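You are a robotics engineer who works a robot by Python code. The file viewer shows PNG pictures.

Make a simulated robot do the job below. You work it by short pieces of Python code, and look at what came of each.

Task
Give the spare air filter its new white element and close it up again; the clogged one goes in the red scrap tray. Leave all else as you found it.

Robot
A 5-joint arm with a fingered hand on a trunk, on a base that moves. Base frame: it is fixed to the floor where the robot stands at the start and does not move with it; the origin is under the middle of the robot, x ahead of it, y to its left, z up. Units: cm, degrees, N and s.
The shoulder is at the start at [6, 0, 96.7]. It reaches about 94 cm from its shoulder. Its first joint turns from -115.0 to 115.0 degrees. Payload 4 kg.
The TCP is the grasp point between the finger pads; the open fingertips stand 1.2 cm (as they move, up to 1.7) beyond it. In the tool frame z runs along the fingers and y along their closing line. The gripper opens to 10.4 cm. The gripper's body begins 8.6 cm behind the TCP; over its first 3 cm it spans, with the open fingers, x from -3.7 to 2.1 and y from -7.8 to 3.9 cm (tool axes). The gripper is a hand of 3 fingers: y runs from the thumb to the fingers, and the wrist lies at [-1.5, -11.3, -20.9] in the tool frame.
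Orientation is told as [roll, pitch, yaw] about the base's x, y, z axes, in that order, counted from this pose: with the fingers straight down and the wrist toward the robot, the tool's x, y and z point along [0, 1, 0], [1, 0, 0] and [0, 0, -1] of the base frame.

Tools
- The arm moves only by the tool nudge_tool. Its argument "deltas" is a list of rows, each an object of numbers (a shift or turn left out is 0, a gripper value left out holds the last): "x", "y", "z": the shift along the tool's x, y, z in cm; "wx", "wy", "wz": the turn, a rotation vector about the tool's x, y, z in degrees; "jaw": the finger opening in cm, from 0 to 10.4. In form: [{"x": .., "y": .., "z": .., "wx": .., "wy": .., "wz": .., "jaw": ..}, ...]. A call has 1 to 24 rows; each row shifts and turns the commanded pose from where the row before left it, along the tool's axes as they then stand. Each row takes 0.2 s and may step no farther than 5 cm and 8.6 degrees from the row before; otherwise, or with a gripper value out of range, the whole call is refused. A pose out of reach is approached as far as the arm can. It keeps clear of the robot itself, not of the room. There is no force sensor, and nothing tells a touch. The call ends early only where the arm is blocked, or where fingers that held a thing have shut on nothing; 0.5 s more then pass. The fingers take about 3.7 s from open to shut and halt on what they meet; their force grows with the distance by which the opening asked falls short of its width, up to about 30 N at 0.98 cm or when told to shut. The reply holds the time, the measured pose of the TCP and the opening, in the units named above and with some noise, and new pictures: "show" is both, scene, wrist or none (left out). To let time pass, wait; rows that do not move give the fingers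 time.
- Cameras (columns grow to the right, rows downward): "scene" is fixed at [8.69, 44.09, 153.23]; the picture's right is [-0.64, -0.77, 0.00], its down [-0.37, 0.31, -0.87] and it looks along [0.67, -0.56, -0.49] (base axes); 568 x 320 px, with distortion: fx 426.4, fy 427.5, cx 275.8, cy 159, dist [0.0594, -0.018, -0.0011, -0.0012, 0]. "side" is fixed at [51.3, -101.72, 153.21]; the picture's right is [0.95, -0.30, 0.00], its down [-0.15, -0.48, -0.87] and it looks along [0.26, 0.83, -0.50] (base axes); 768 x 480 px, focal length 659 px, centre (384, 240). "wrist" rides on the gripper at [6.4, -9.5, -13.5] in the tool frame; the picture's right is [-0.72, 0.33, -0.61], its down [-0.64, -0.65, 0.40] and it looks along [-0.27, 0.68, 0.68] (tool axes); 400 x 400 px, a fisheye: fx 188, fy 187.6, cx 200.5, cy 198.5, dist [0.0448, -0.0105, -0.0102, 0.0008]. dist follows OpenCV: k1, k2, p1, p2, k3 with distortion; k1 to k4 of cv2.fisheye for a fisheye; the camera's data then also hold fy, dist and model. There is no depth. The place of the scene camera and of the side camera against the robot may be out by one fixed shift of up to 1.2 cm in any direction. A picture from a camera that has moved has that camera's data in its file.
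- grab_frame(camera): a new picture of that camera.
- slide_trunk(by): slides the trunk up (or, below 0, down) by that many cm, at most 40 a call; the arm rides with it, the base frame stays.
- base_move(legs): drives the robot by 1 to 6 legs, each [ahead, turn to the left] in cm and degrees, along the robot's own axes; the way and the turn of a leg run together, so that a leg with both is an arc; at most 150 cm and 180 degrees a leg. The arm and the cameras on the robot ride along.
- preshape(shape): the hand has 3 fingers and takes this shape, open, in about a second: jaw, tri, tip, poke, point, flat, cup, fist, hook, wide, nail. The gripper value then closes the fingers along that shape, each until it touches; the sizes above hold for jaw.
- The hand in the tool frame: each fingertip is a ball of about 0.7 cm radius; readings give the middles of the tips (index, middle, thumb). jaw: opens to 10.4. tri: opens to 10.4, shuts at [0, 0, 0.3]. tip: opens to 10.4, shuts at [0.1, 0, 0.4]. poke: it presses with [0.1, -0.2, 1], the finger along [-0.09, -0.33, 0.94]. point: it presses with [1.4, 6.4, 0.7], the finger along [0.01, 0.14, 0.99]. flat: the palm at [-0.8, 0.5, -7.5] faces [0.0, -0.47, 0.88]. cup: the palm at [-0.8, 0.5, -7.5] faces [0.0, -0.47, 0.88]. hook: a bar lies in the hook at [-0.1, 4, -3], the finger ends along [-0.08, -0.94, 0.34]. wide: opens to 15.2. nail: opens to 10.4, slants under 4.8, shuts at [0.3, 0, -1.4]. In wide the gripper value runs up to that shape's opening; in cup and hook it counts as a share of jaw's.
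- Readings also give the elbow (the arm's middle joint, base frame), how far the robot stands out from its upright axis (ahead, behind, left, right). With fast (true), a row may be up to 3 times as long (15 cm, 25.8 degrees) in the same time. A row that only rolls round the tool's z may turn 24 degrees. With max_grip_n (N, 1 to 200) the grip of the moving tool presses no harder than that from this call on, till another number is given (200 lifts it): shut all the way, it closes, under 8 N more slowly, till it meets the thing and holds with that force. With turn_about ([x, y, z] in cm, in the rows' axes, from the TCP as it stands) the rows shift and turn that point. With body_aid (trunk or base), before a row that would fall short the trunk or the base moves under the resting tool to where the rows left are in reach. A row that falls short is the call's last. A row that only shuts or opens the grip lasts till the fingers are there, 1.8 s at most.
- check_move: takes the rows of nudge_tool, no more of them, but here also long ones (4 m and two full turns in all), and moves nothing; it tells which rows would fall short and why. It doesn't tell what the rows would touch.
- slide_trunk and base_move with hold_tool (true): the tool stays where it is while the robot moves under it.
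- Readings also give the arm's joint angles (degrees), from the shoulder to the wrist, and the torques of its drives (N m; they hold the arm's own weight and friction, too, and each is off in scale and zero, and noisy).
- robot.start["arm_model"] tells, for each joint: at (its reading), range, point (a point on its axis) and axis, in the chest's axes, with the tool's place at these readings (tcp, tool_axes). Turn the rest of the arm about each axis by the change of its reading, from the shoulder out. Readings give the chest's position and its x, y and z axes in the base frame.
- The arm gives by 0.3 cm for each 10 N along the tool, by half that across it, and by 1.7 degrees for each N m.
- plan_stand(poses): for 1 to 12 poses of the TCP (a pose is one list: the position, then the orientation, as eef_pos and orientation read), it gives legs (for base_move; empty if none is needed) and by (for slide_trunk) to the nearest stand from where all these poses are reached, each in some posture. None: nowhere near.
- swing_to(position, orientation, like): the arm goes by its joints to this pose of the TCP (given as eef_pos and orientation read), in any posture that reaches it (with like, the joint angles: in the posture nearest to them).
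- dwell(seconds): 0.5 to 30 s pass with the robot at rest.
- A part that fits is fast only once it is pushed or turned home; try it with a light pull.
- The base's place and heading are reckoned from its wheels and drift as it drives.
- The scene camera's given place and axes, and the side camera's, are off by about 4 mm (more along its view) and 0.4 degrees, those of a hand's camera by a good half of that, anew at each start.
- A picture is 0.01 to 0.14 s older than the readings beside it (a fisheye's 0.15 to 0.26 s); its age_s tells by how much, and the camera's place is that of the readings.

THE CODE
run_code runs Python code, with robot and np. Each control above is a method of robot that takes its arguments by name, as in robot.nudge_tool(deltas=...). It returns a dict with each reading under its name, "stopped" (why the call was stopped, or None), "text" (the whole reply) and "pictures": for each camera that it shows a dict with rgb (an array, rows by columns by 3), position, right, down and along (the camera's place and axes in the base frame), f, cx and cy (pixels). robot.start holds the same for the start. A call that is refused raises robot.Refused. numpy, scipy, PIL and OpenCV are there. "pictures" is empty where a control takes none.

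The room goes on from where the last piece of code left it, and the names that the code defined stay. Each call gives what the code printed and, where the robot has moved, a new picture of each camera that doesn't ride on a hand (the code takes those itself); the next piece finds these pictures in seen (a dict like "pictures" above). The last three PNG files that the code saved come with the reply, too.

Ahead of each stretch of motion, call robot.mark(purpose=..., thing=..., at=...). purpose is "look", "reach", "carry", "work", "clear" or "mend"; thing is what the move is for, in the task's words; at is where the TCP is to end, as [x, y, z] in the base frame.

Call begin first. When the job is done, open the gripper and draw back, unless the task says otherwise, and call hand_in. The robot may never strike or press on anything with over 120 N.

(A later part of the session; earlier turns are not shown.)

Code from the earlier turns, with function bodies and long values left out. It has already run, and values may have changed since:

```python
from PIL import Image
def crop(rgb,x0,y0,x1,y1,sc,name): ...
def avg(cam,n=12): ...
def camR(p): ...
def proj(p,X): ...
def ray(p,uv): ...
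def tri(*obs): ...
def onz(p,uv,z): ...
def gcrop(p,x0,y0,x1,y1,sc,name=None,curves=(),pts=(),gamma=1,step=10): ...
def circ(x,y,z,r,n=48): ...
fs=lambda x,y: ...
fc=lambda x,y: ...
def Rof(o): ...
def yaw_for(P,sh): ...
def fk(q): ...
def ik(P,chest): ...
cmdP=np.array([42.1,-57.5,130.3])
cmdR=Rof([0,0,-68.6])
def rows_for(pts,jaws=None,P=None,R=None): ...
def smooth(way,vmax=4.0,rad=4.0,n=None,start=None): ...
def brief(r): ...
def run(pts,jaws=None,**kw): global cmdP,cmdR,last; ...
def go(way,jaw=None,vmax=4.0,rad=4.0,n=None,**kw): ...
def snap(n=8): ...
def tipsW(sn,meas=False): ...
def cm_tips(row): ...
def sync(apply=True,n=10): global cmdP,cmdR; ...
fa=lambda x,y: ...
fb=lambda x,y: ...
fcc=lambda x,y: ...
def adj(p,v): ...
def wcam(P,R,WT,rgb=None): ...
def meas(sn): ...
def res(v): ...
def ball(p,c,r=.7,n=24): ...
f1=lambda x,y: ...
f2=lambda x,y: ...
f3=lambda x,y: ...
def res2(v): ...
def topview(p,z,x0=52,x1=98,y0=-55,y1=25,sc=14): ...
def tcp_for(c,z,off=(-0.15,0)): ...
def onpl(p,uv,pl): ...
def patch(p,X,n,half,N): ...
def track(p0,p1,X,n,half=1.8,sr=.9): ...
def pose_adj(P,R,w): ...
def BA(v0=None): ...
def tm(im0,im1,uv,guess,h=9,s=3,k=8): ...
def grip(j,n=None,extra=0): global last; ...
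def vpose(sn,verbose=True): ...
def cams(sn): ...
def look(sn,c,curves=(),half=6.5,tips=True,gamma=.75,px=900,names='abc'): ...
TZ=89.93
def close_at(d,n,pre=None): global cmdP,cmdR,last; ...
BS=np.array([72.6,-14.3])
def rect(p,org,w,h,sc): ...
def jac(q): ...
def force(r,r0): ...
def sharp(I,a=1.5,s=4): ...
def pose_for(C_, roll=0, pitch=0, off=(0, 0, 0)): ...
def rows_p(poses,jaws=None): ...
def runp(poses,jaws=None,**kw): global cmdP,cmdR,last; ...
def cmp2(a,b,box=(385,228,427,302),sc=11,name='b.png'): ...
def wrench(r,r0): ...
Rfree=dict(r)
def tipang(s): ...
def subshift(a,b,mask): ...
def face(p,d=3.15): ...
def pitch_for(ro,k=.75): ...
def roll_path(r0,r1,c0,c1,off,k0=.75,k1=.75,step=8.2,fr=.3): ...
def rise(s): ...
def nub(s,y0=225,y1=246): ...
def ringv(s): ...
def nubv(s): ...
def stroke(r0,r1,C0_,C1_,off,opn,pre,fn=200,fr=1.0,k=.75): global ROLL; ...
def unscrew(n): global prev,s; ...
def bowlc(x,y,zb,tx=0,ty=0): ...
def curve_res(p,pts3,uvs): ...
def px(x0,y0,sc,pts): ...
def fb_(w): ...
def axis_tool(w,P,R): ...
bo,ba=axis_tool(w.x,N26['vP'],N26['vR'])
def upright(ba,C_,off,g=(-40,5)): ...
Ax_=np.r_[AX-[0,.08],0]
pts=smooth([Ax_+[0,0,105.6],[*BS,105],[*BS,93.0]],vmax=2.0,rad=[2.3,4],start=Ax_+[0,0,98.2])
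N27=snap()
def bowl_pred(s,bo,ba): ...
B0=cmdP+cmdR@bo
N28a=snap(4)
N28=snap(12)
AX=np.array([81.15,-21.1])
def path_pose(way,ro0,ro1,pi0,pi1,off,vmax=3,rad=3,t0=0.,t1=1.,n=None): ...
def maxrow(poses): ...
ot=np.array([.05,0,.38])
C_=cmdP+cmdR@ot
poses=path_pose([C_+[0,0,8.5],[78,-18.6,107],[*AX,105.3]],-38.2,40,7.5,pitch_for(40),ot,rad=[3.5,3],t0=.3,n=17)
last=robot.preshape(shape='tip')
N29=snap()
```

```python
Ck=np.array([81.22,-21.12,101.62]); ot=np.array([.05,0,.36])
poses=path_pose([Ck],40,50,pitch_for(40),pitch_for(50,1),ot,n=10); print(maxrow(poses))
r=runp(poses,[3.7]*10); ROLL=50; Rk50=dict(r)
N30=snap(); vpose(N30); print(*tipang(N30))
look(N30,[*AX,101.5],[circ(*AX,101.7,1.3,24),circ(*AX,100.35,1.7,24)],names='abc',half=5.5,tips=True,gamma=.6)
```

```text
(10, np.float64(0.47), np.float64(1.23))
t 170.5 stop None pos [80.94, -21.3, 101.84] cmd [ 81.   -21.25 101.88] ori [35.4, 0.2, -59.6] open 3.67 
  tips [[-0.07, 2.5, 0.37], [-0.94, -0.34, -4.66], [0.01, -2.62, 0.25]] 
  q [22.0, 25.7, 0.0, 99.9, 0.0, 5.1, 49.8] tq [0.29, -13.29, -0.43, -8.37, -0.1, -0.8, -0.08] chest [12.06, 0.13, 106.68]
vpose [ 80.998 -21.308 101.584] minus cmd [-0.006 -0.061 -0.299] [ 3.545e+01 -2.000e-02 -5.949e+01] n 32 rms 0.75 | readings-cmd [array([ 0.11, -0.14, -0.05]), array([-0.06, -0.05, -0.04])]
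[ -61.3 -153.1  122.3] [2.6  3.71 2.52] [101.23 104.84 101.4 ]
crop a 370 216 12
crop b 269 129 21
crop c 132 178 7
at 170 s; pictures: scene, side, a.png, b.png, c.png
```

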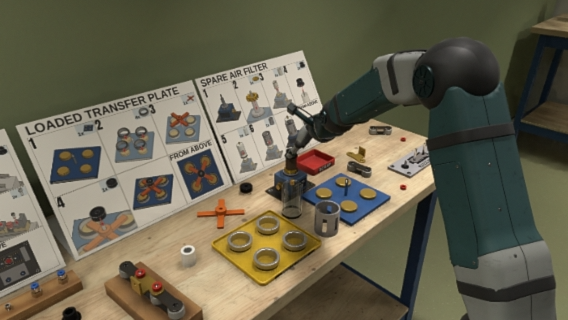

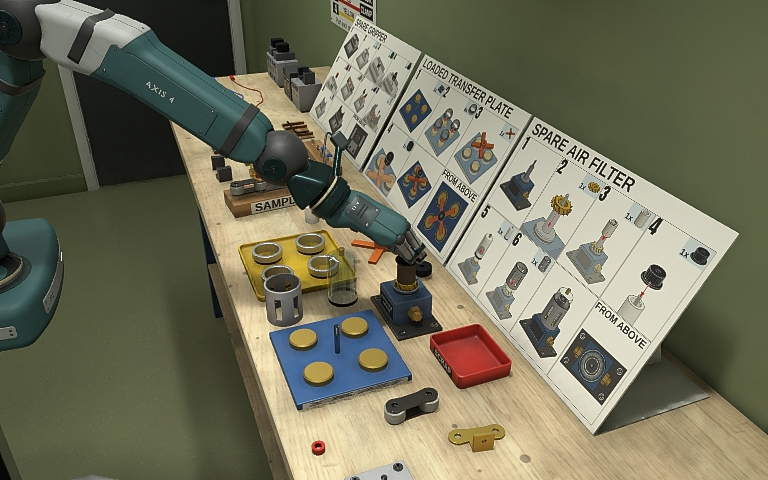

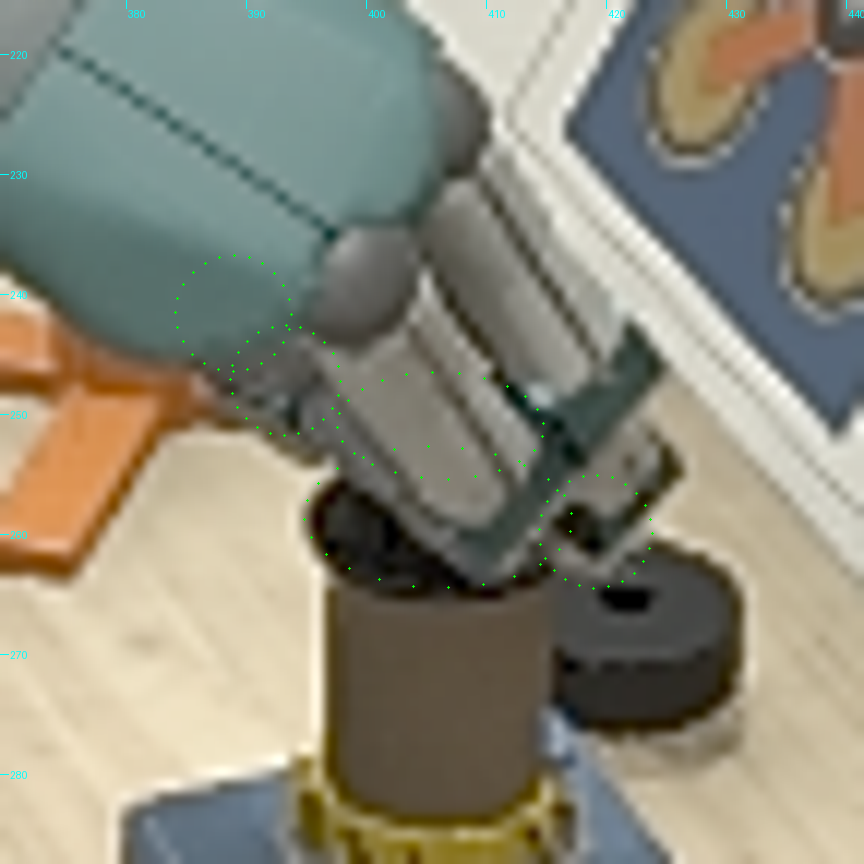

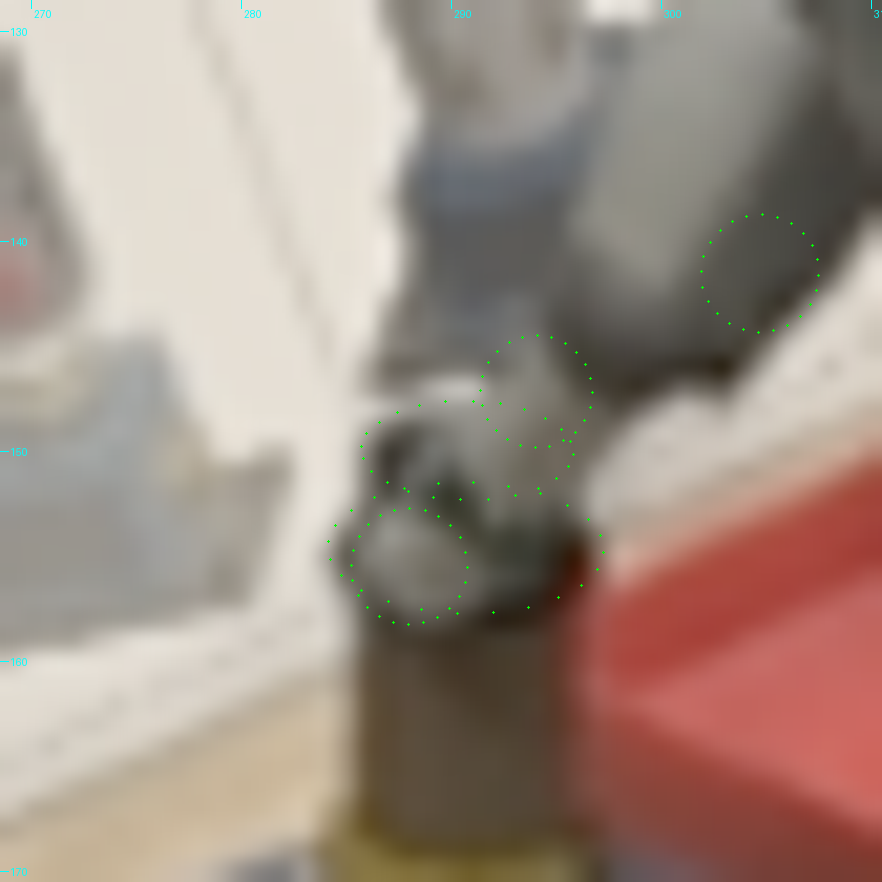

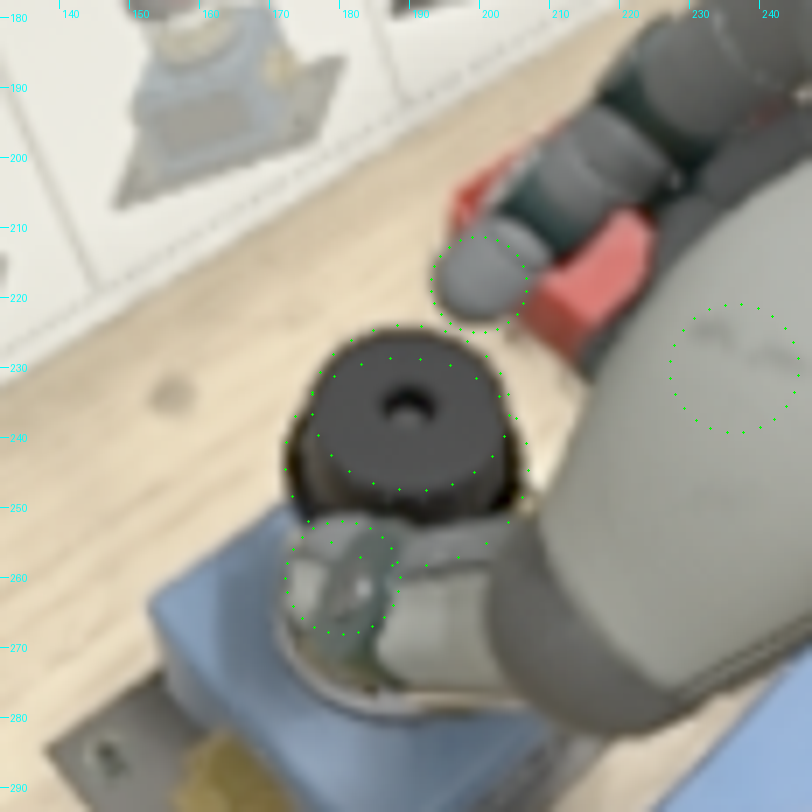

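```python
ot=np.array([-.02,0,.33]); Ck=np.array([81.2,-21.1,101.58])
robot.mark(purpose='work',thing='black knob (unscrew it)',at=pose_for(Ck,-55,pitch_for(55,1),ot)[0].tolist())
p_=pose_for(Ck,50,pitch_for(50,1),ot); rows,P_,R_=rows_p([p_],[3.2]); rows.append(dict(jaw=0))
last=robot.nudge_tool(deltas=rows,max_grip_n=20); cmdP,cmdR=P_,R_; brief(last)
N31=snap(); vpose(N31); print(*tipang(N31),wrench(last,Rk50))
look(N31,[*AX,101.5],[circ(*AX,101.7,1.3,24)],names='--b',half=5.5,tips=True,gamma=.6)
r=runp(roll_path(50,0,Ck,Ck+[0,0,.2],ot,1,1,fr=1)); ROLL=0; print(wrench(r,Rfree))
N32=snap(); vpose(N32); print(*tipang(N32))
look(N32,[*AX,101.5],[circ(*AX,101.7,1.3,24),circ(*AX,100.35,1.7,24)],names='a-c',half=5.5,tips=True,gamma=.6)
```

```text
t 172.1 stop None pos [80.98, -21.16, 101.72] cmd [ 81.05 -21.19 101.86] ori [35.6, 0.1, -59.4] open 2.22 
  tips [[0.03, 1.65, 0.46], [-0.95, -0.28, -5.4], [-0.01, -1.8, 0.26]] 
  q [21.9, 25.7, 0.0, 99.9, 0.0, 5.1, 49.9] tq [0.58, -13.24, -0.13, -7.42, -0.15, -0.49, -0.1] chest [12.07, 0.13, 106.68]
vpose [ 80.956 -21.274 101.484] minus cmd [-0.092 -0.085 -0.376] [ 3.552e+01  5.000e-02 -5.956e+01] n 32 rms 0.78 | readings-cmd [array([ 0.15, -0.12,  0.02]), array([-0.07,  0.03, -0.14])]
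[ -58.2 -152.4  124.3] [1.7  4.18 1.75] [101.12 105.32 101.27] [-2.24  0.39 -0.05 -0.01 -0.04 -0.06]
crop b 131 176 7
t 174.3 stop None pos [81.21, -21.21, 101.95] cmd [ 81.21 -21.08 102.11] ori [0.0, 0.2, -19.9] open 2.39 
  tips [[0.7, 1.57, 0.39], [-0.85, -0.23, -5.89], [-0.5, -1.78, 0.13]] 
  q [19.9, 32.0, 0.0, 81.2, 0.0, 30.0, 0.0] tq [-1.76, -16.47, -0.27, -8.56, -0.12, -0.47, 0.06] chest [12.1, 0.1, 106.68]
[-0.35  4.14  1.68  0.02  0.05 -0.  ]
vpose [ 81.158 -21.326 101.721] minus cmd [-0.049 -0.245 -0.389] [ 3.800e-01  2.000e-02 -2.048e+01] n 39 rms 0.61 | readings-cmd [array([ 0.13, -0.09, -0.19]), array([ 0.  , -0.13, -0.16])]
[  -3.4 -116.6 -177.2] [1.72 1.07 1.84] [101.33 107.61 101.6 ]
crop a 370 216 12
crop c 131 177 7
at 174 s; pictures: scene, side, b.png, a.png, c.png
```

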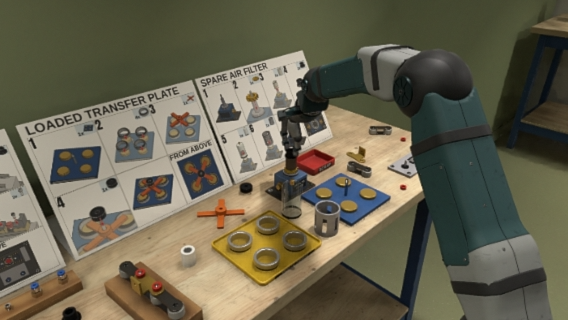

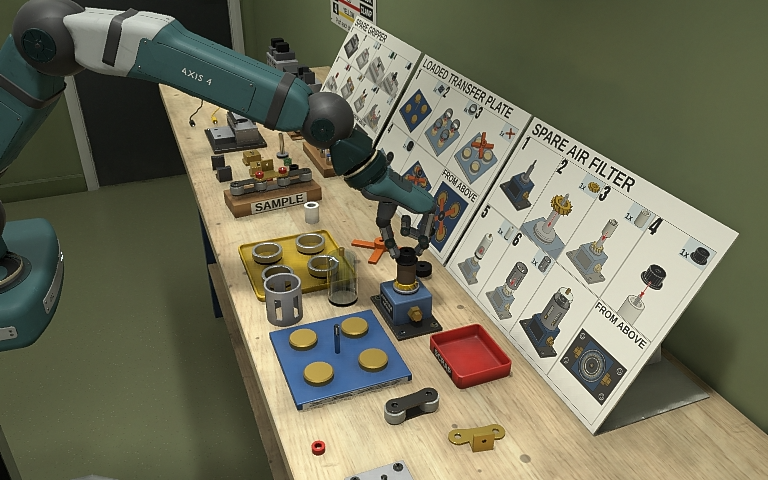

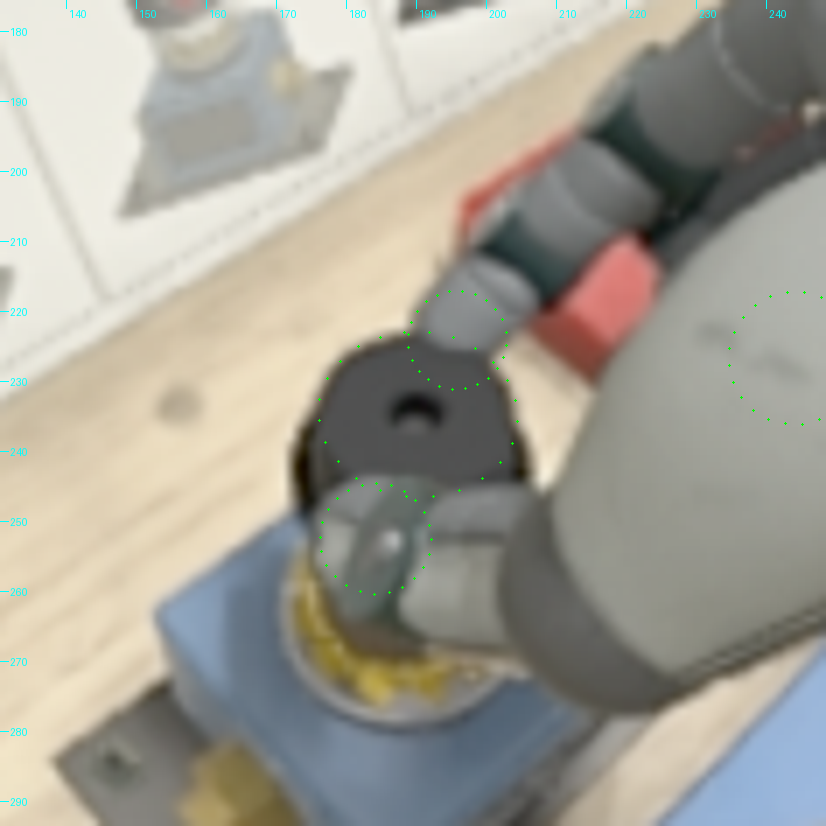

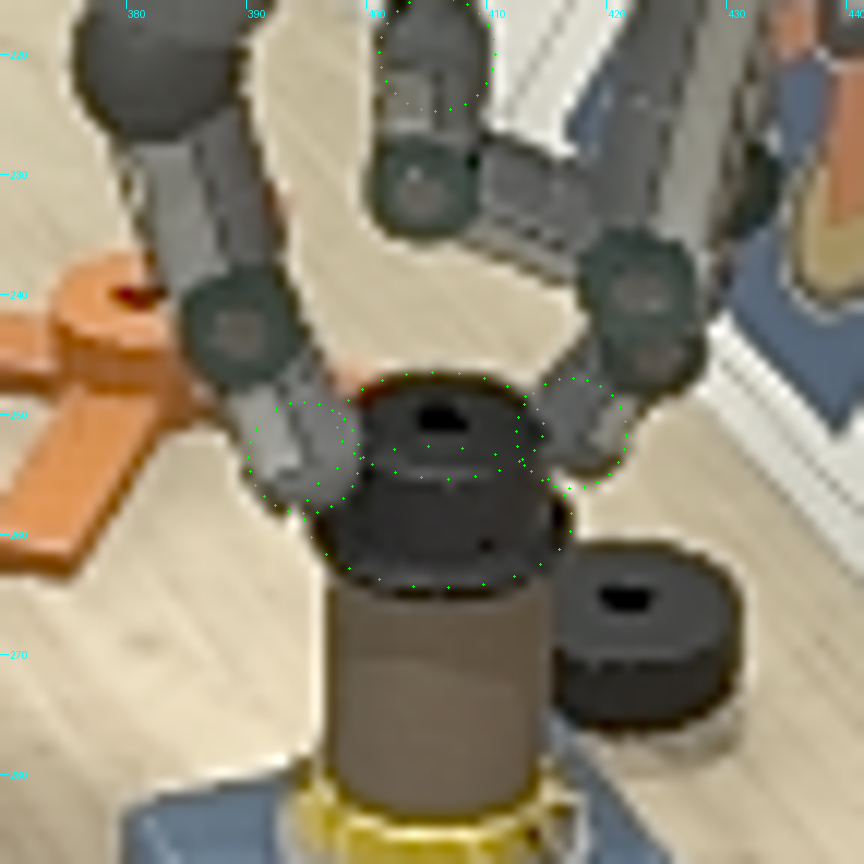

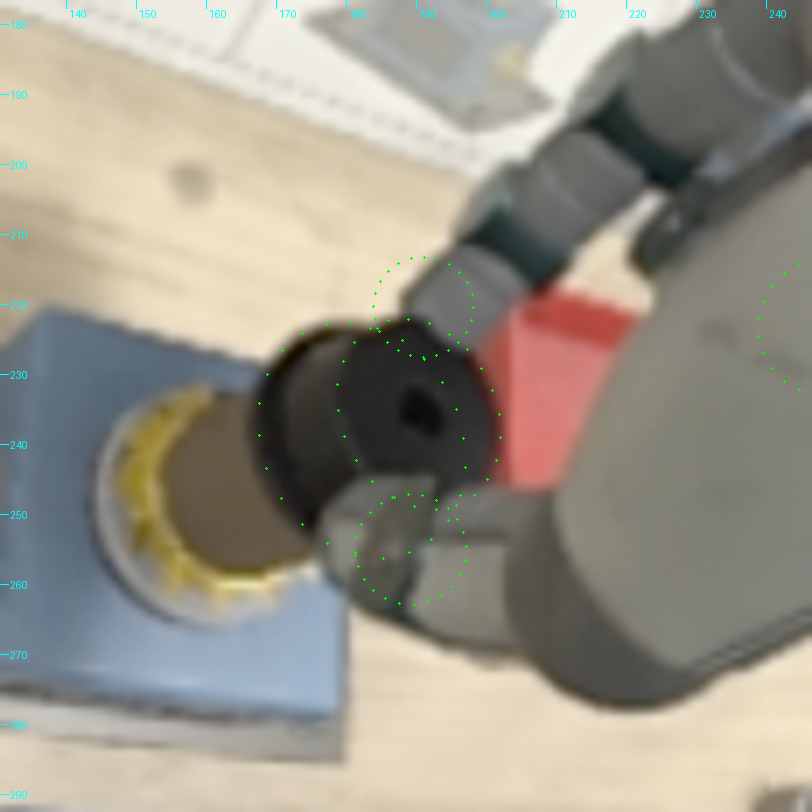

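```python
r=runp(roll_path(0,-56,Ck+[0,0,.2],Ck+[0,0,.05],ot,1,1,fr=.5),max_grip_n=9); ROLL=-56
N33=snap(); vpose(N33); print(*tipang(N33)); STK=[N33]
look(N33,[*AX,101.5],[circ(*AX,101.7,1.3,24),circ(*AX,100.35,1.7,24)],names='a-c',half=5.5,tips=True,gamma=.6)
cmp2(N28['S'],N33['S'])
```

```text
t 176.8 stop None pos [81.1, -20.98, 101.9] cmd [ 81.1  -20.89 101.86] ori [-41.9, -0.1, 24.9] open 2.34 
  tips [[-0.06, 1.73, 0.45], [-0.85, -0.23, -5.89], [0.13, -1.84, 0.2]] 
  q [16.7, 25.6, 0.0, 99.2, 0.0, 1.7, -56.1] tq [2.01, -13.65, 0.0, -6.52, -0.14, -0.03, 0.01] chest [12.1, 0.14, 106.68]
vpose [ 81.133 -20.985 101.665] minus cmd [ 0.032 -0.097 -0.198] [-41.8   -0.22  24.6 ] n 27 rms 0.93 | readings-cmd [array([ 0.04,  0.04, -0.13]), array([-0.  , -0.09,  0.04])]
[  17.4  118.3 -157.5] [1.78 3.42 1.81] [101.37 106.62 101.43]
crop a 370 216 12
crop c 133 178 7
at 177 s; pictures: scene, side, a.png, c.png, b.png
```

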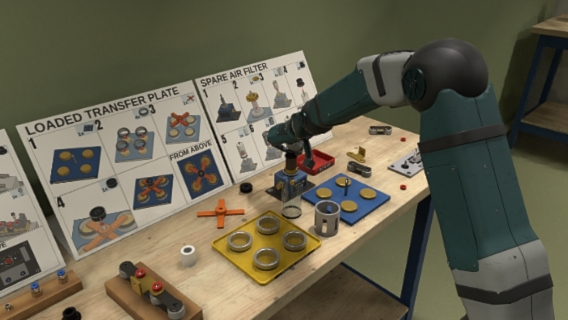

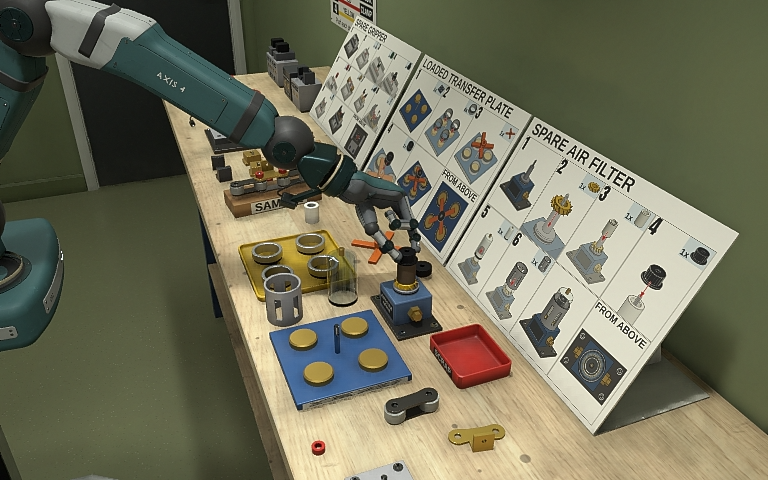

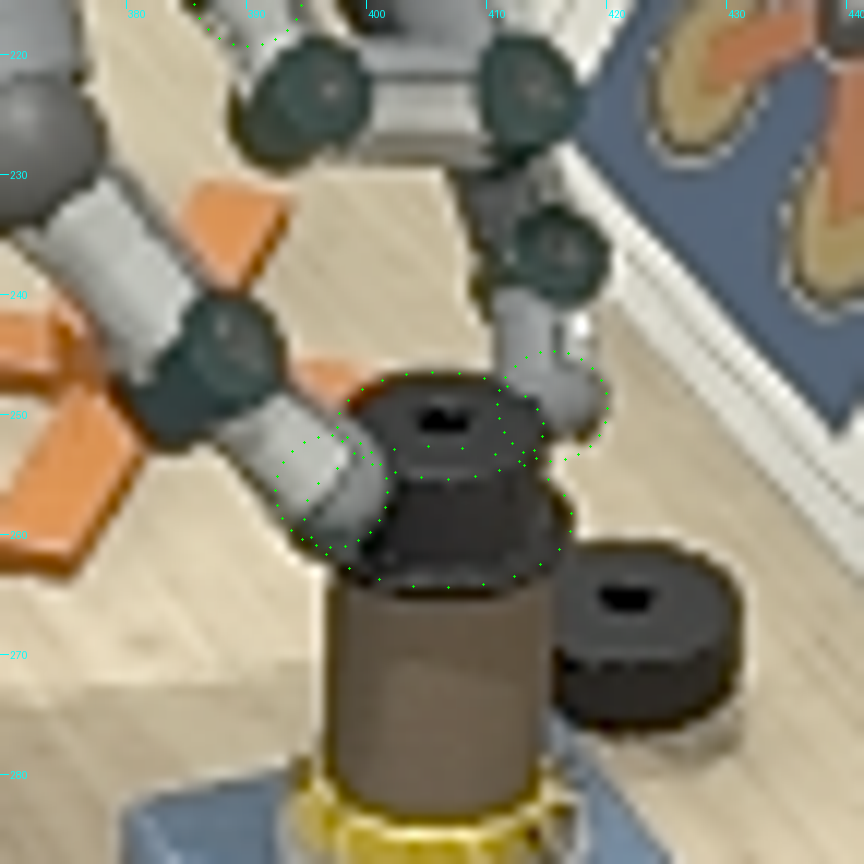

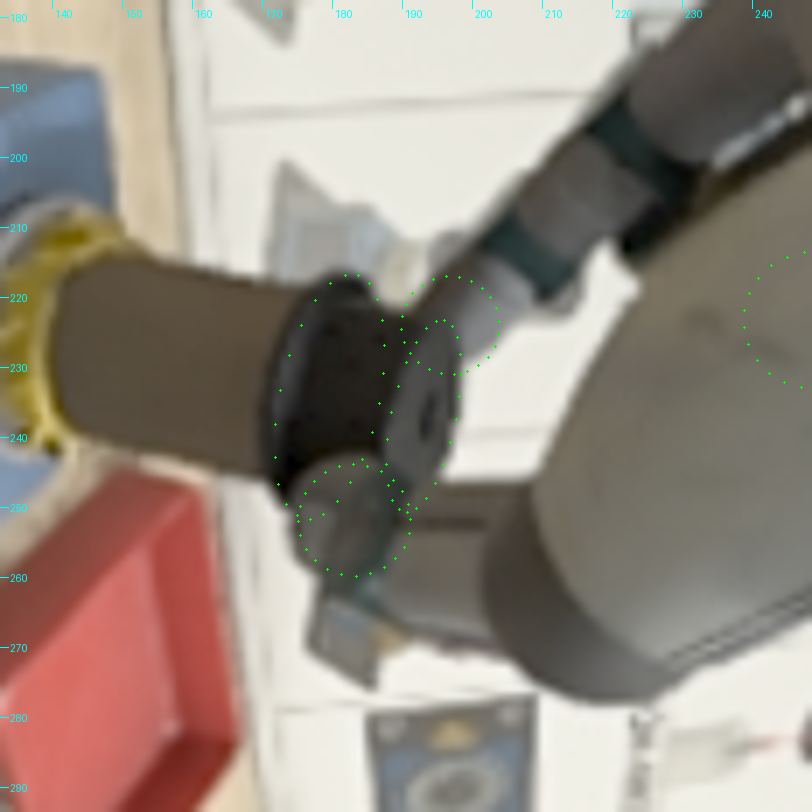

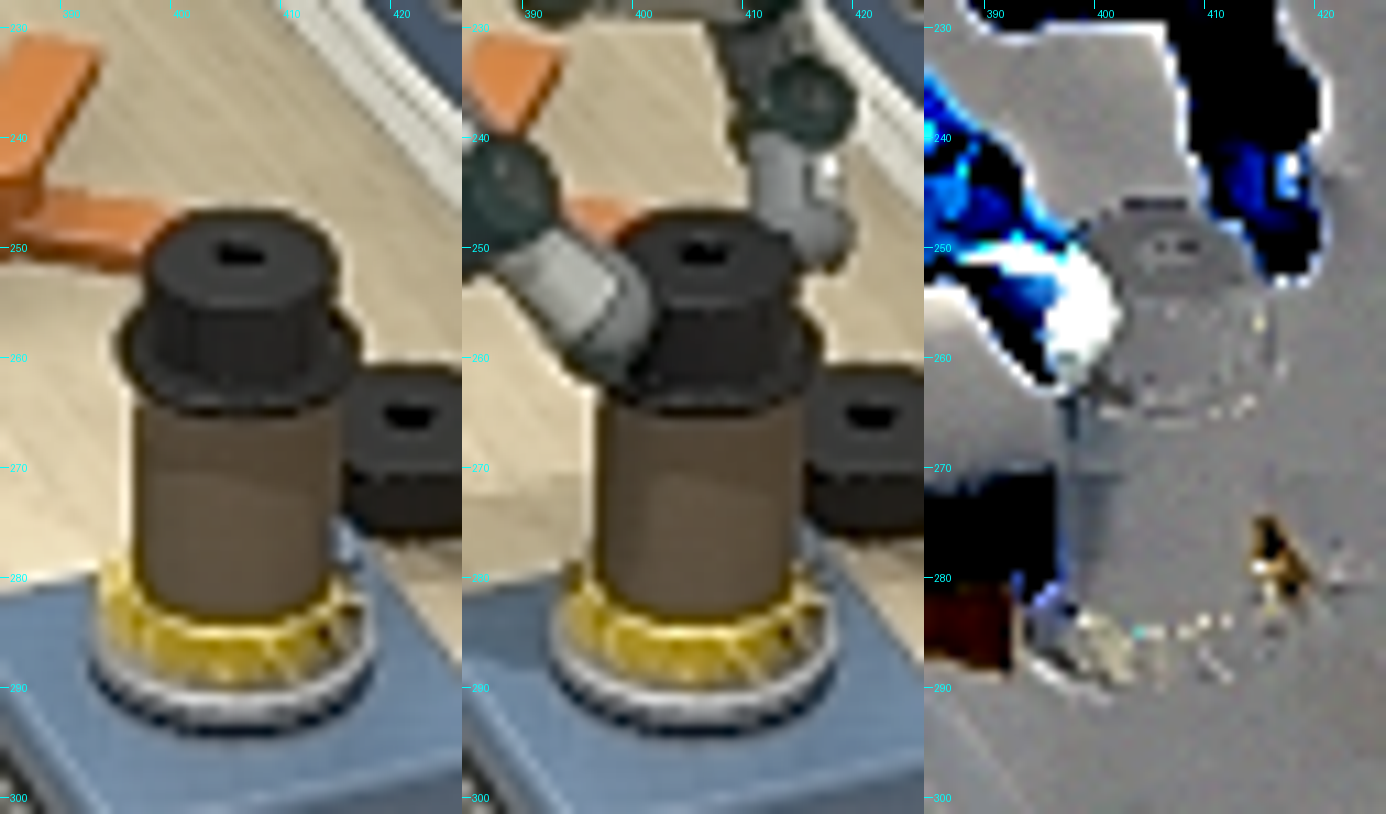

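```python
def ktop(s,y0=236,y1=250):
    I=s['S']['rgb'][y0:y1,403:408].astype(float).mean((1,2)); i=int(np.where(I>110)[0][-1]); hi=np.median(I[max(0,i-4):i-1]); lo=np.mean(I[i+3:i+4]) if i+3<len(I) else 52
    return round(float(y0+i-1.5+((I[i-1:i+3]-lo)/(hi-lo)).sum()),2)
print([ktop(s) for s in (N27,N28,N32,N33)])
sync(True,8)
oth=np.array([0,-4.6,.28]); KZ=101.72
AXc=np.array([81.2,-21.12])
def on_orbit(az,rad,z): return np.r_[AXc+rad*np.array([np.cos(np.radians(az)),np.sin(np.radians(az))]),z]
robot.mark(purpose='work',thing='black knob (spin it off its thread with the thumb)',at=pose_for(on_orbit(160,2.6,KZ),0,0,oth)[0].tolist())
r=grip(4.0)
Pt,Rt=pose_for(on_orbit(160,2.6,KZ),0,0,oth); Cend=Pt+Rt@ot; Cst=cmdP+cmdR@ot
poses=[pose_for(Cst+(Cend-Cst)*max(0,(t-.3)/.7),-56*(1-t),pitch_for(56*(1-t),1),ot) for t in (.05,.15,.26,.38,.5,.62,.74,.86,.96,1,1)]; print(maxrow(poses))
r=runp(poses,[7.3]*len(poses)); ROLL=0; Rorb=dict(r)
N34=snap(); vpose(N34); print(*tipang(N34),ktop(N34))
look(N34,[*AX,101.5],[circ(*AX,101.7,1.3,24),circ(*AX,100.35,1.7,24)],names='abc',half=6,tips=True,gamma=.6)
```

```text
[246.34, 246.34, 246.47, 246.15]
sync [ 81.132 -20.874 101.896] was [ 81.101 -20.887 101.863] [-4.1729e+01  1.5000e-02  2.4952e+01] was yaw 24.954 rms 0.073 48
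t 178.1 stop None pos [81.03, -21.04, 101.86] cmd [ 81.13 -20.87 101.9 ] ori [-41.9, -0.1, 24.9] open 3.89 
  tips [[0.02, 2.75, 0.44], [-0.82, -0.39, -4.81], [-0.05, -2.79, 0.3]] 
  q [16.7, 25.5, 0.0, 99.3, 0.0, 1.7, -56.1] tq [0.59, -13.59, -0.01, -8.07, -0.05, -0.86, -0.06] chest [12.06, 0.14, 106.68]
(11, np.float64(0.36), np.float64(7.49))
t 180.7 stop None pos [83.02, -21.81, 102.02] cmd [ 83.09 -21.79 102.  ] ori [0.0, 0.0, -20.0] open 7.53 
  tips [[-0.01, 4.32, 0.41], [-0.91, -0.29, -4.74], [-0.03, -4.51, 0.35]] 
  q [19.9, 35.3, 0.0, 75.9, 0.0, 31.9, 0.1] tq [0.48, -16.08, -0.07, -8.37, -0.09, -0.78, -0.1] chest [12.07, 0.13, 106.68]
vpose [ 82.95  -21.855 101.709] minus cmd [-0.135 -0.067 -0.291] [ 1.200e-01 -1.000e-02 -2.003e+01] n 35 rms 0.59 | readings-cmd [array([-0.1 , -0.03, -0.11]), array([-0.07, -0.02,  0.02])]
[-20.9 -51.2 162.8] [6.27 1.94 2.56] [101.3  106.45 101.36] 246.43
crop a 367 213 11
crop b 267 127 19
crop c 115 186 6
at 181 s; pictures: scene, side, a.png, b.png, c.png
```

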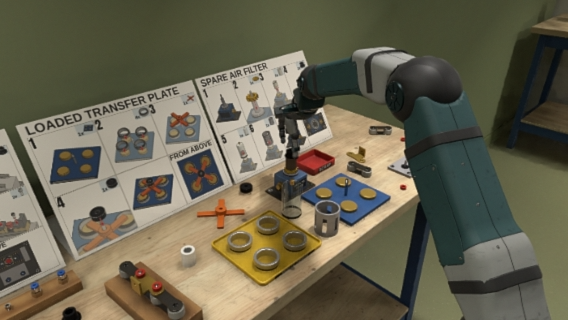

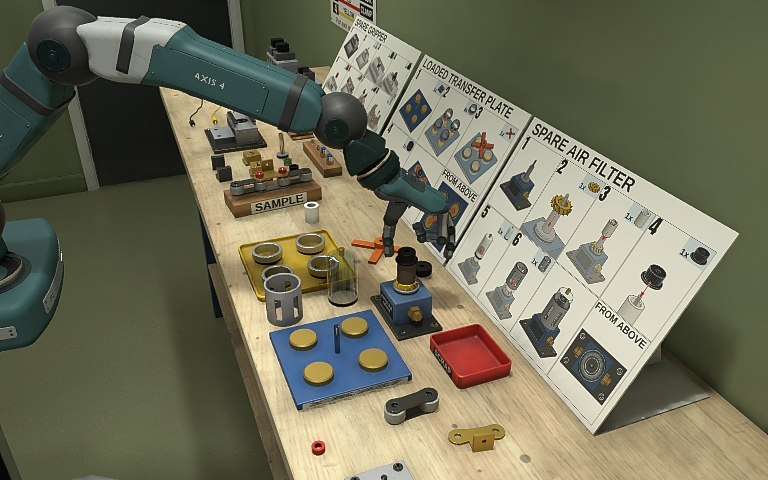

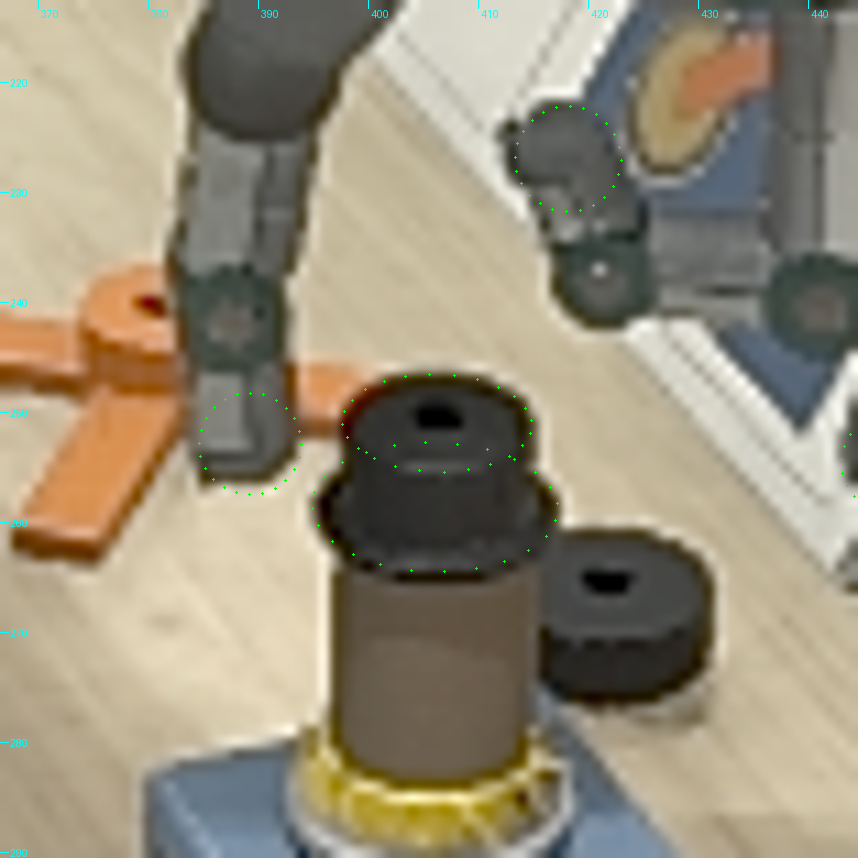

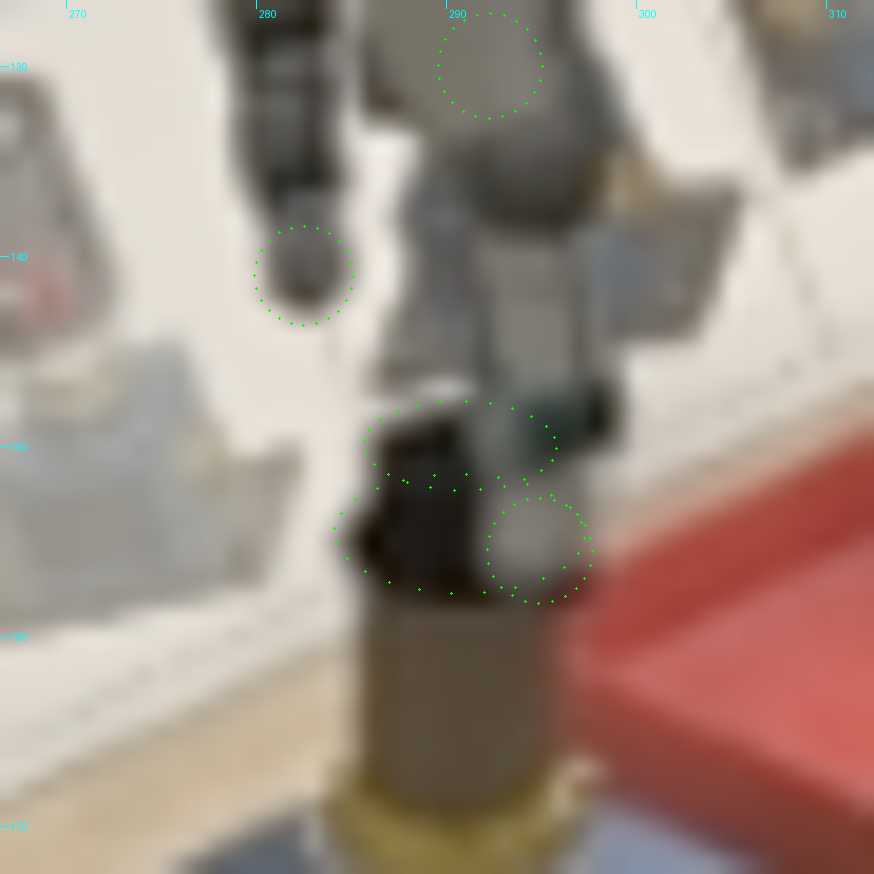

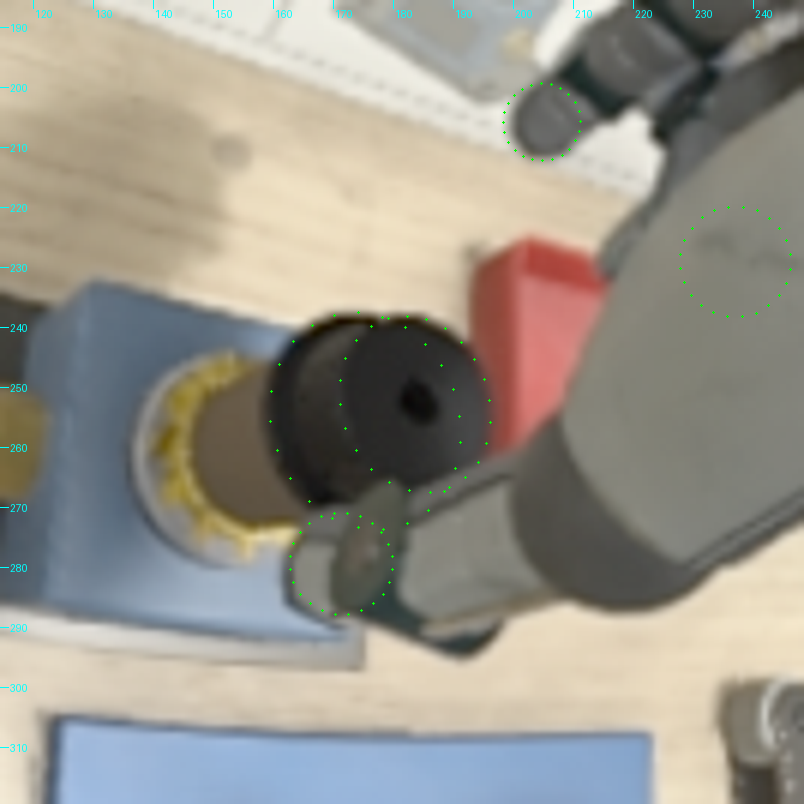

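```python
AXc=np.array([81.24,-21.1]); oth=np.array([0,-4.62,.28]); KZ=101.6; RO=1.74
pts=[on_orbit(166,2.2,KZ),on_orbit(180,RO+.05,KZ)]+[on_orbit(180+360*t,RO,KZ+.12*t) for t in np.arange(1,15)/14]
poses=[pose_for(p,0,0,oth) for p in pts]; print(maxrow(poses))
r=runp(poses); print(wrench(r,Rorb))
N35=snap(); vpose(N35); print(*tipang(N35),ktop(N35))
look(N35,[*AX,101.5],[circ(*AX,101.7,1.3,24),circ(*AX,100.35,1.7,24)],names='a-c',half=6,tips=True,gamma=.6)
cmp2(N34['S'],N35['S'])
```

```text
(16, np.float64(0.83), np.float64(0.68))
t 184.4 stop None pos [83.73, -22.71, 102.01] cmd [ 83.83 -22.7  102.  ] ori [0.1, 0.1, -20.4] open 7.24 
  tips [[-0.01, 4.32, 0.41], [-0.91, -0.29, -4.74], [-0.2, -4.6, 0.21]] 
  q [20.4, 37.2, 0.0, 72.7, 0.0, 33.2, 0.1] tq [0.75, -16.77, 0.14, -8.8, -0.09, -1.22, -0.06] chest [12.02, 0.15, 106.69]
[ 1.24 -0.79  0.57 -0.01 -0.03 -0.04]
vpose [ 83.763 -22.654 101.737] minus cmd [-0.071  0.047 -0.263] [ 1.000e-01  1.000e-02 -2.038e+01] n 33 rms 0.96 | readings-cmd [array([ 0.02, -0.07, -0.16]), array([-0.1 , -0.01,  0.01])]
[ -24.7  -48.8 -175.6] [7.33 3.08 1.77] [101.32 106.48 101.53] 246.45
crop a 367 213 11
crop c 105 191 6
at 184 s; pictures: scene, side, a.png, c.png, b.png
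```

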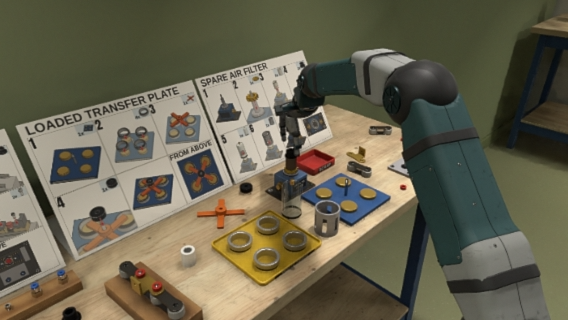

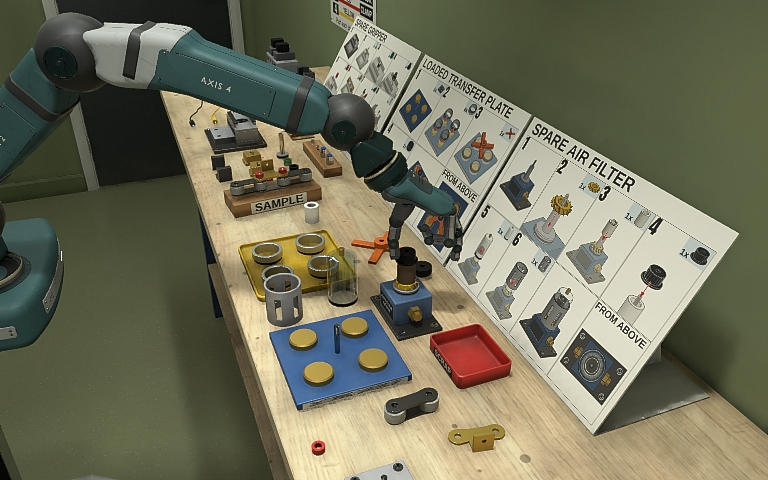

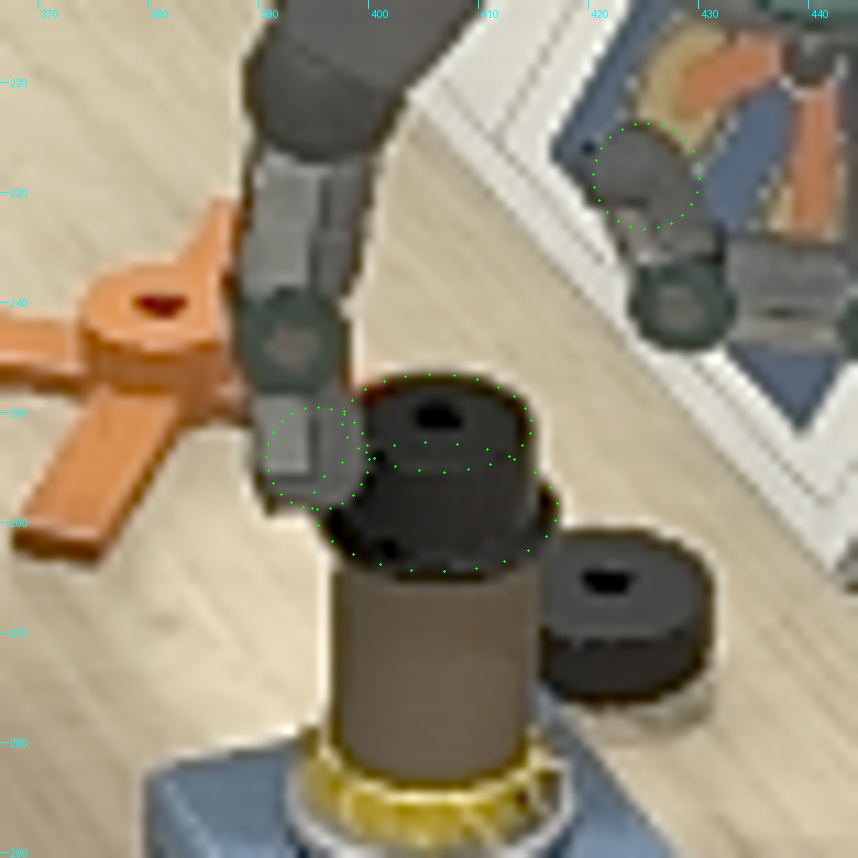

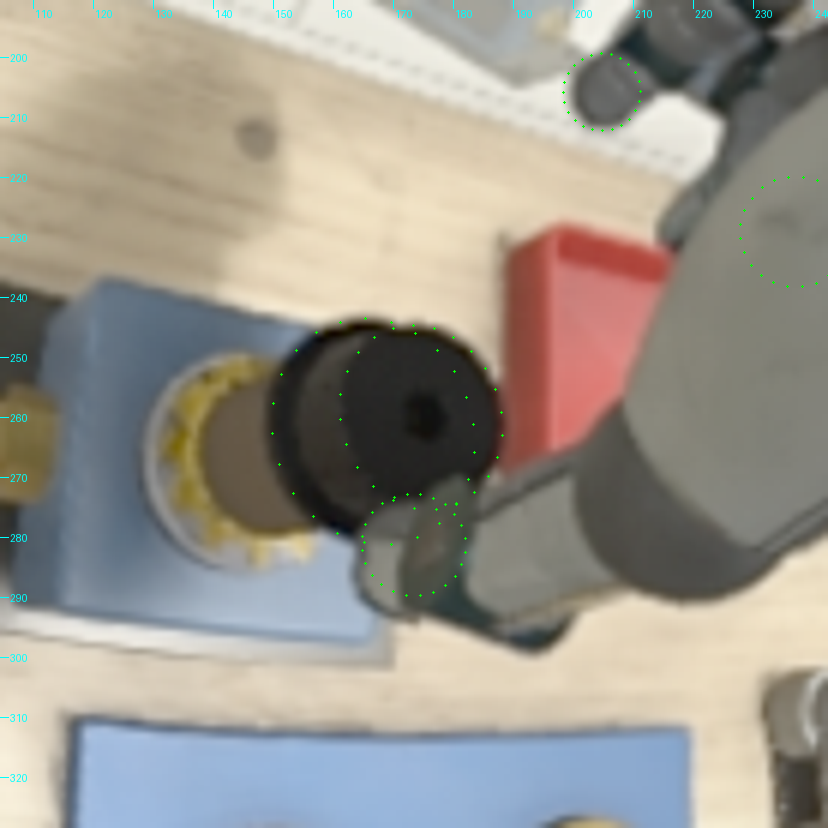

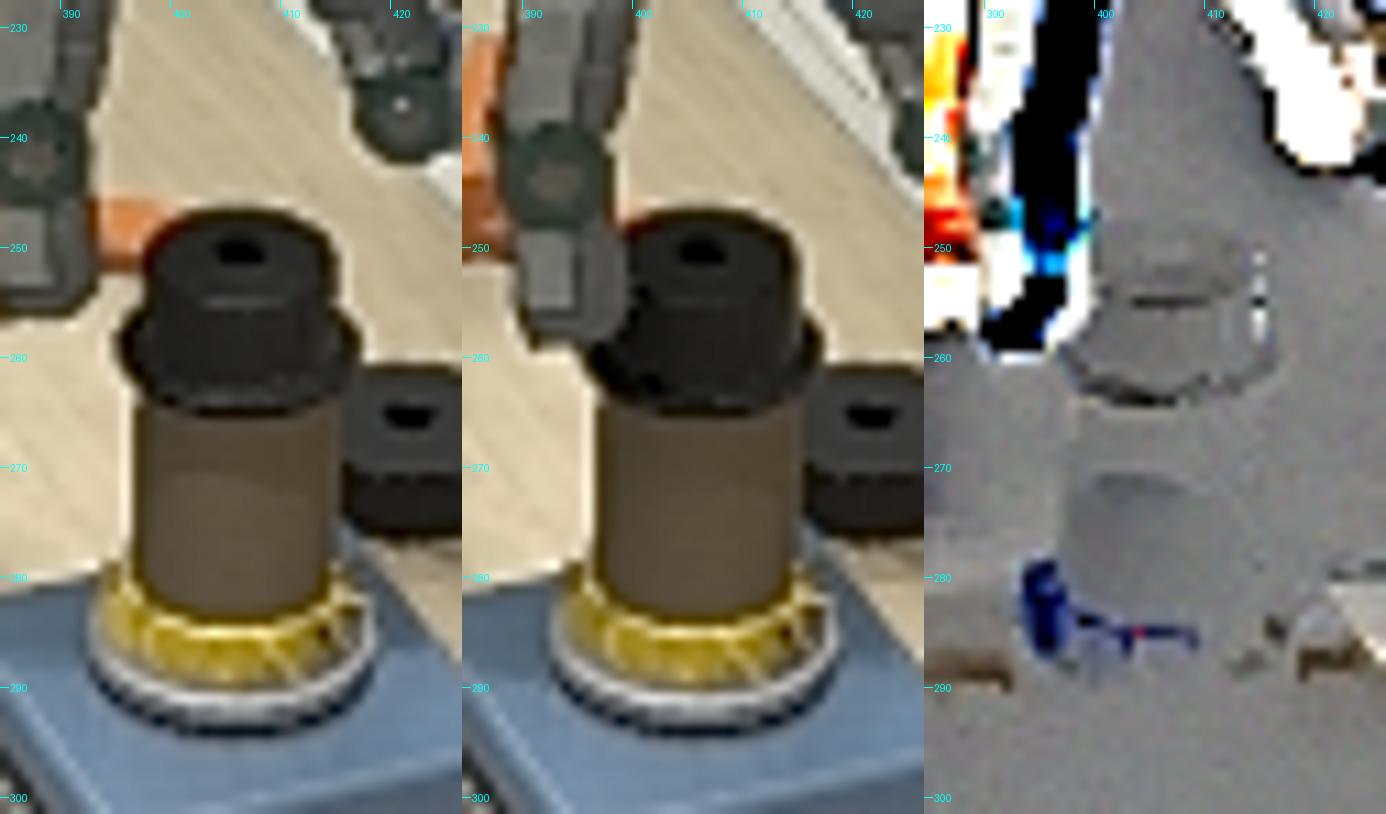

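```python
np.set_printoptions(linewidth=200,suppress=True)
for n,s in (('N27',N27),('N28',N28),('N29',N29),('N32',N32),('N33',N33),('N34',N34),('N35',N35)):
    I=s['S']['rgb'].astype(float).mean(2)
    print(n,'row246',I[246,400:412].round(0),'rows',I[243:250,404:408].mean(1).round(0),'| flange',I[262:268,403:409].mean(1).round(0))
box=(388,240,424,292); sc=10; prs=[(N28,N29),(N29,N32),(N29,N34),(N29,N35)]
im=Image.new('RGB',(36*sc*4,52*sc*2))
for i,(a,b) in enumerate(prs):
    A=a['S']['rgb'].astype(float);B=b['S']['rgb'].astype(float); D=np.clip(128+5*(B-A),0,255).astype(np.uint8); im.paste(gcrop(D,*box,sc),(i*36*sc,0)); im.paste(gcrop(b['S'],*box,sc,gamma=.45),(i*36*sc,52*sc))
im.save('a.png')
```

```text
N27 row246 [154. 164. 176. 172. 152. 128. 134. 127. 147. 152. 178. 161.] rows [143. 145. 151. 135.  22.  30.  38.] | flange [16. 22. 32.  8. 39. 42.]
N28 row246 [154. 165. 175. 172. 150. 127. 133. 127. 146. 151. 176. 160.] rows [142. 144. 150. 134.  22.  30.  38.] | flange [15. 22. 32.  8. 39. 42.]
N29 row246 [157. 168. 182. 178. 158. 134. 139. 134. 155. 160. 187. 167.] rows [146. 148. 155. 141.  15.  12.  19.] | flange [11.  2.  5.  7. 34. 37.]
N32 row246 [161. 172. 187. 157. 131. 139. 116. 135. 157. 161. 187. 170.] rows [146. 148. 158. 130.  13.  12.  12.] | flange [14. 23. 34.  4. 40. 41.]
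N33 row246 [157. 169. 182. 153. 128. 112. 116. 110. 128. 159. 168.  66.] rows [145. 147. 158. 116.  14.  19.  33.] | flange [11. 20. 31.  3. 41. 40.]
N34 row246 [159. 172. 186. 156. 130. 114. 118. 112. 129. 162. 188. 168.] rows [146. 148. 160. 119.  11.  14.  12.] | flange [13. 25. 34.  3. 40. 41.]
N35 row246 [166. 174. 187. 157. 131. 114. 118. 111. 128. 161. 187. 169.] rows [146. 148. 159. 119.  11.  12.   9.] | flange [10. 12. 13.  5. 40. 39.]
at 184 s; pictures: a.png
```

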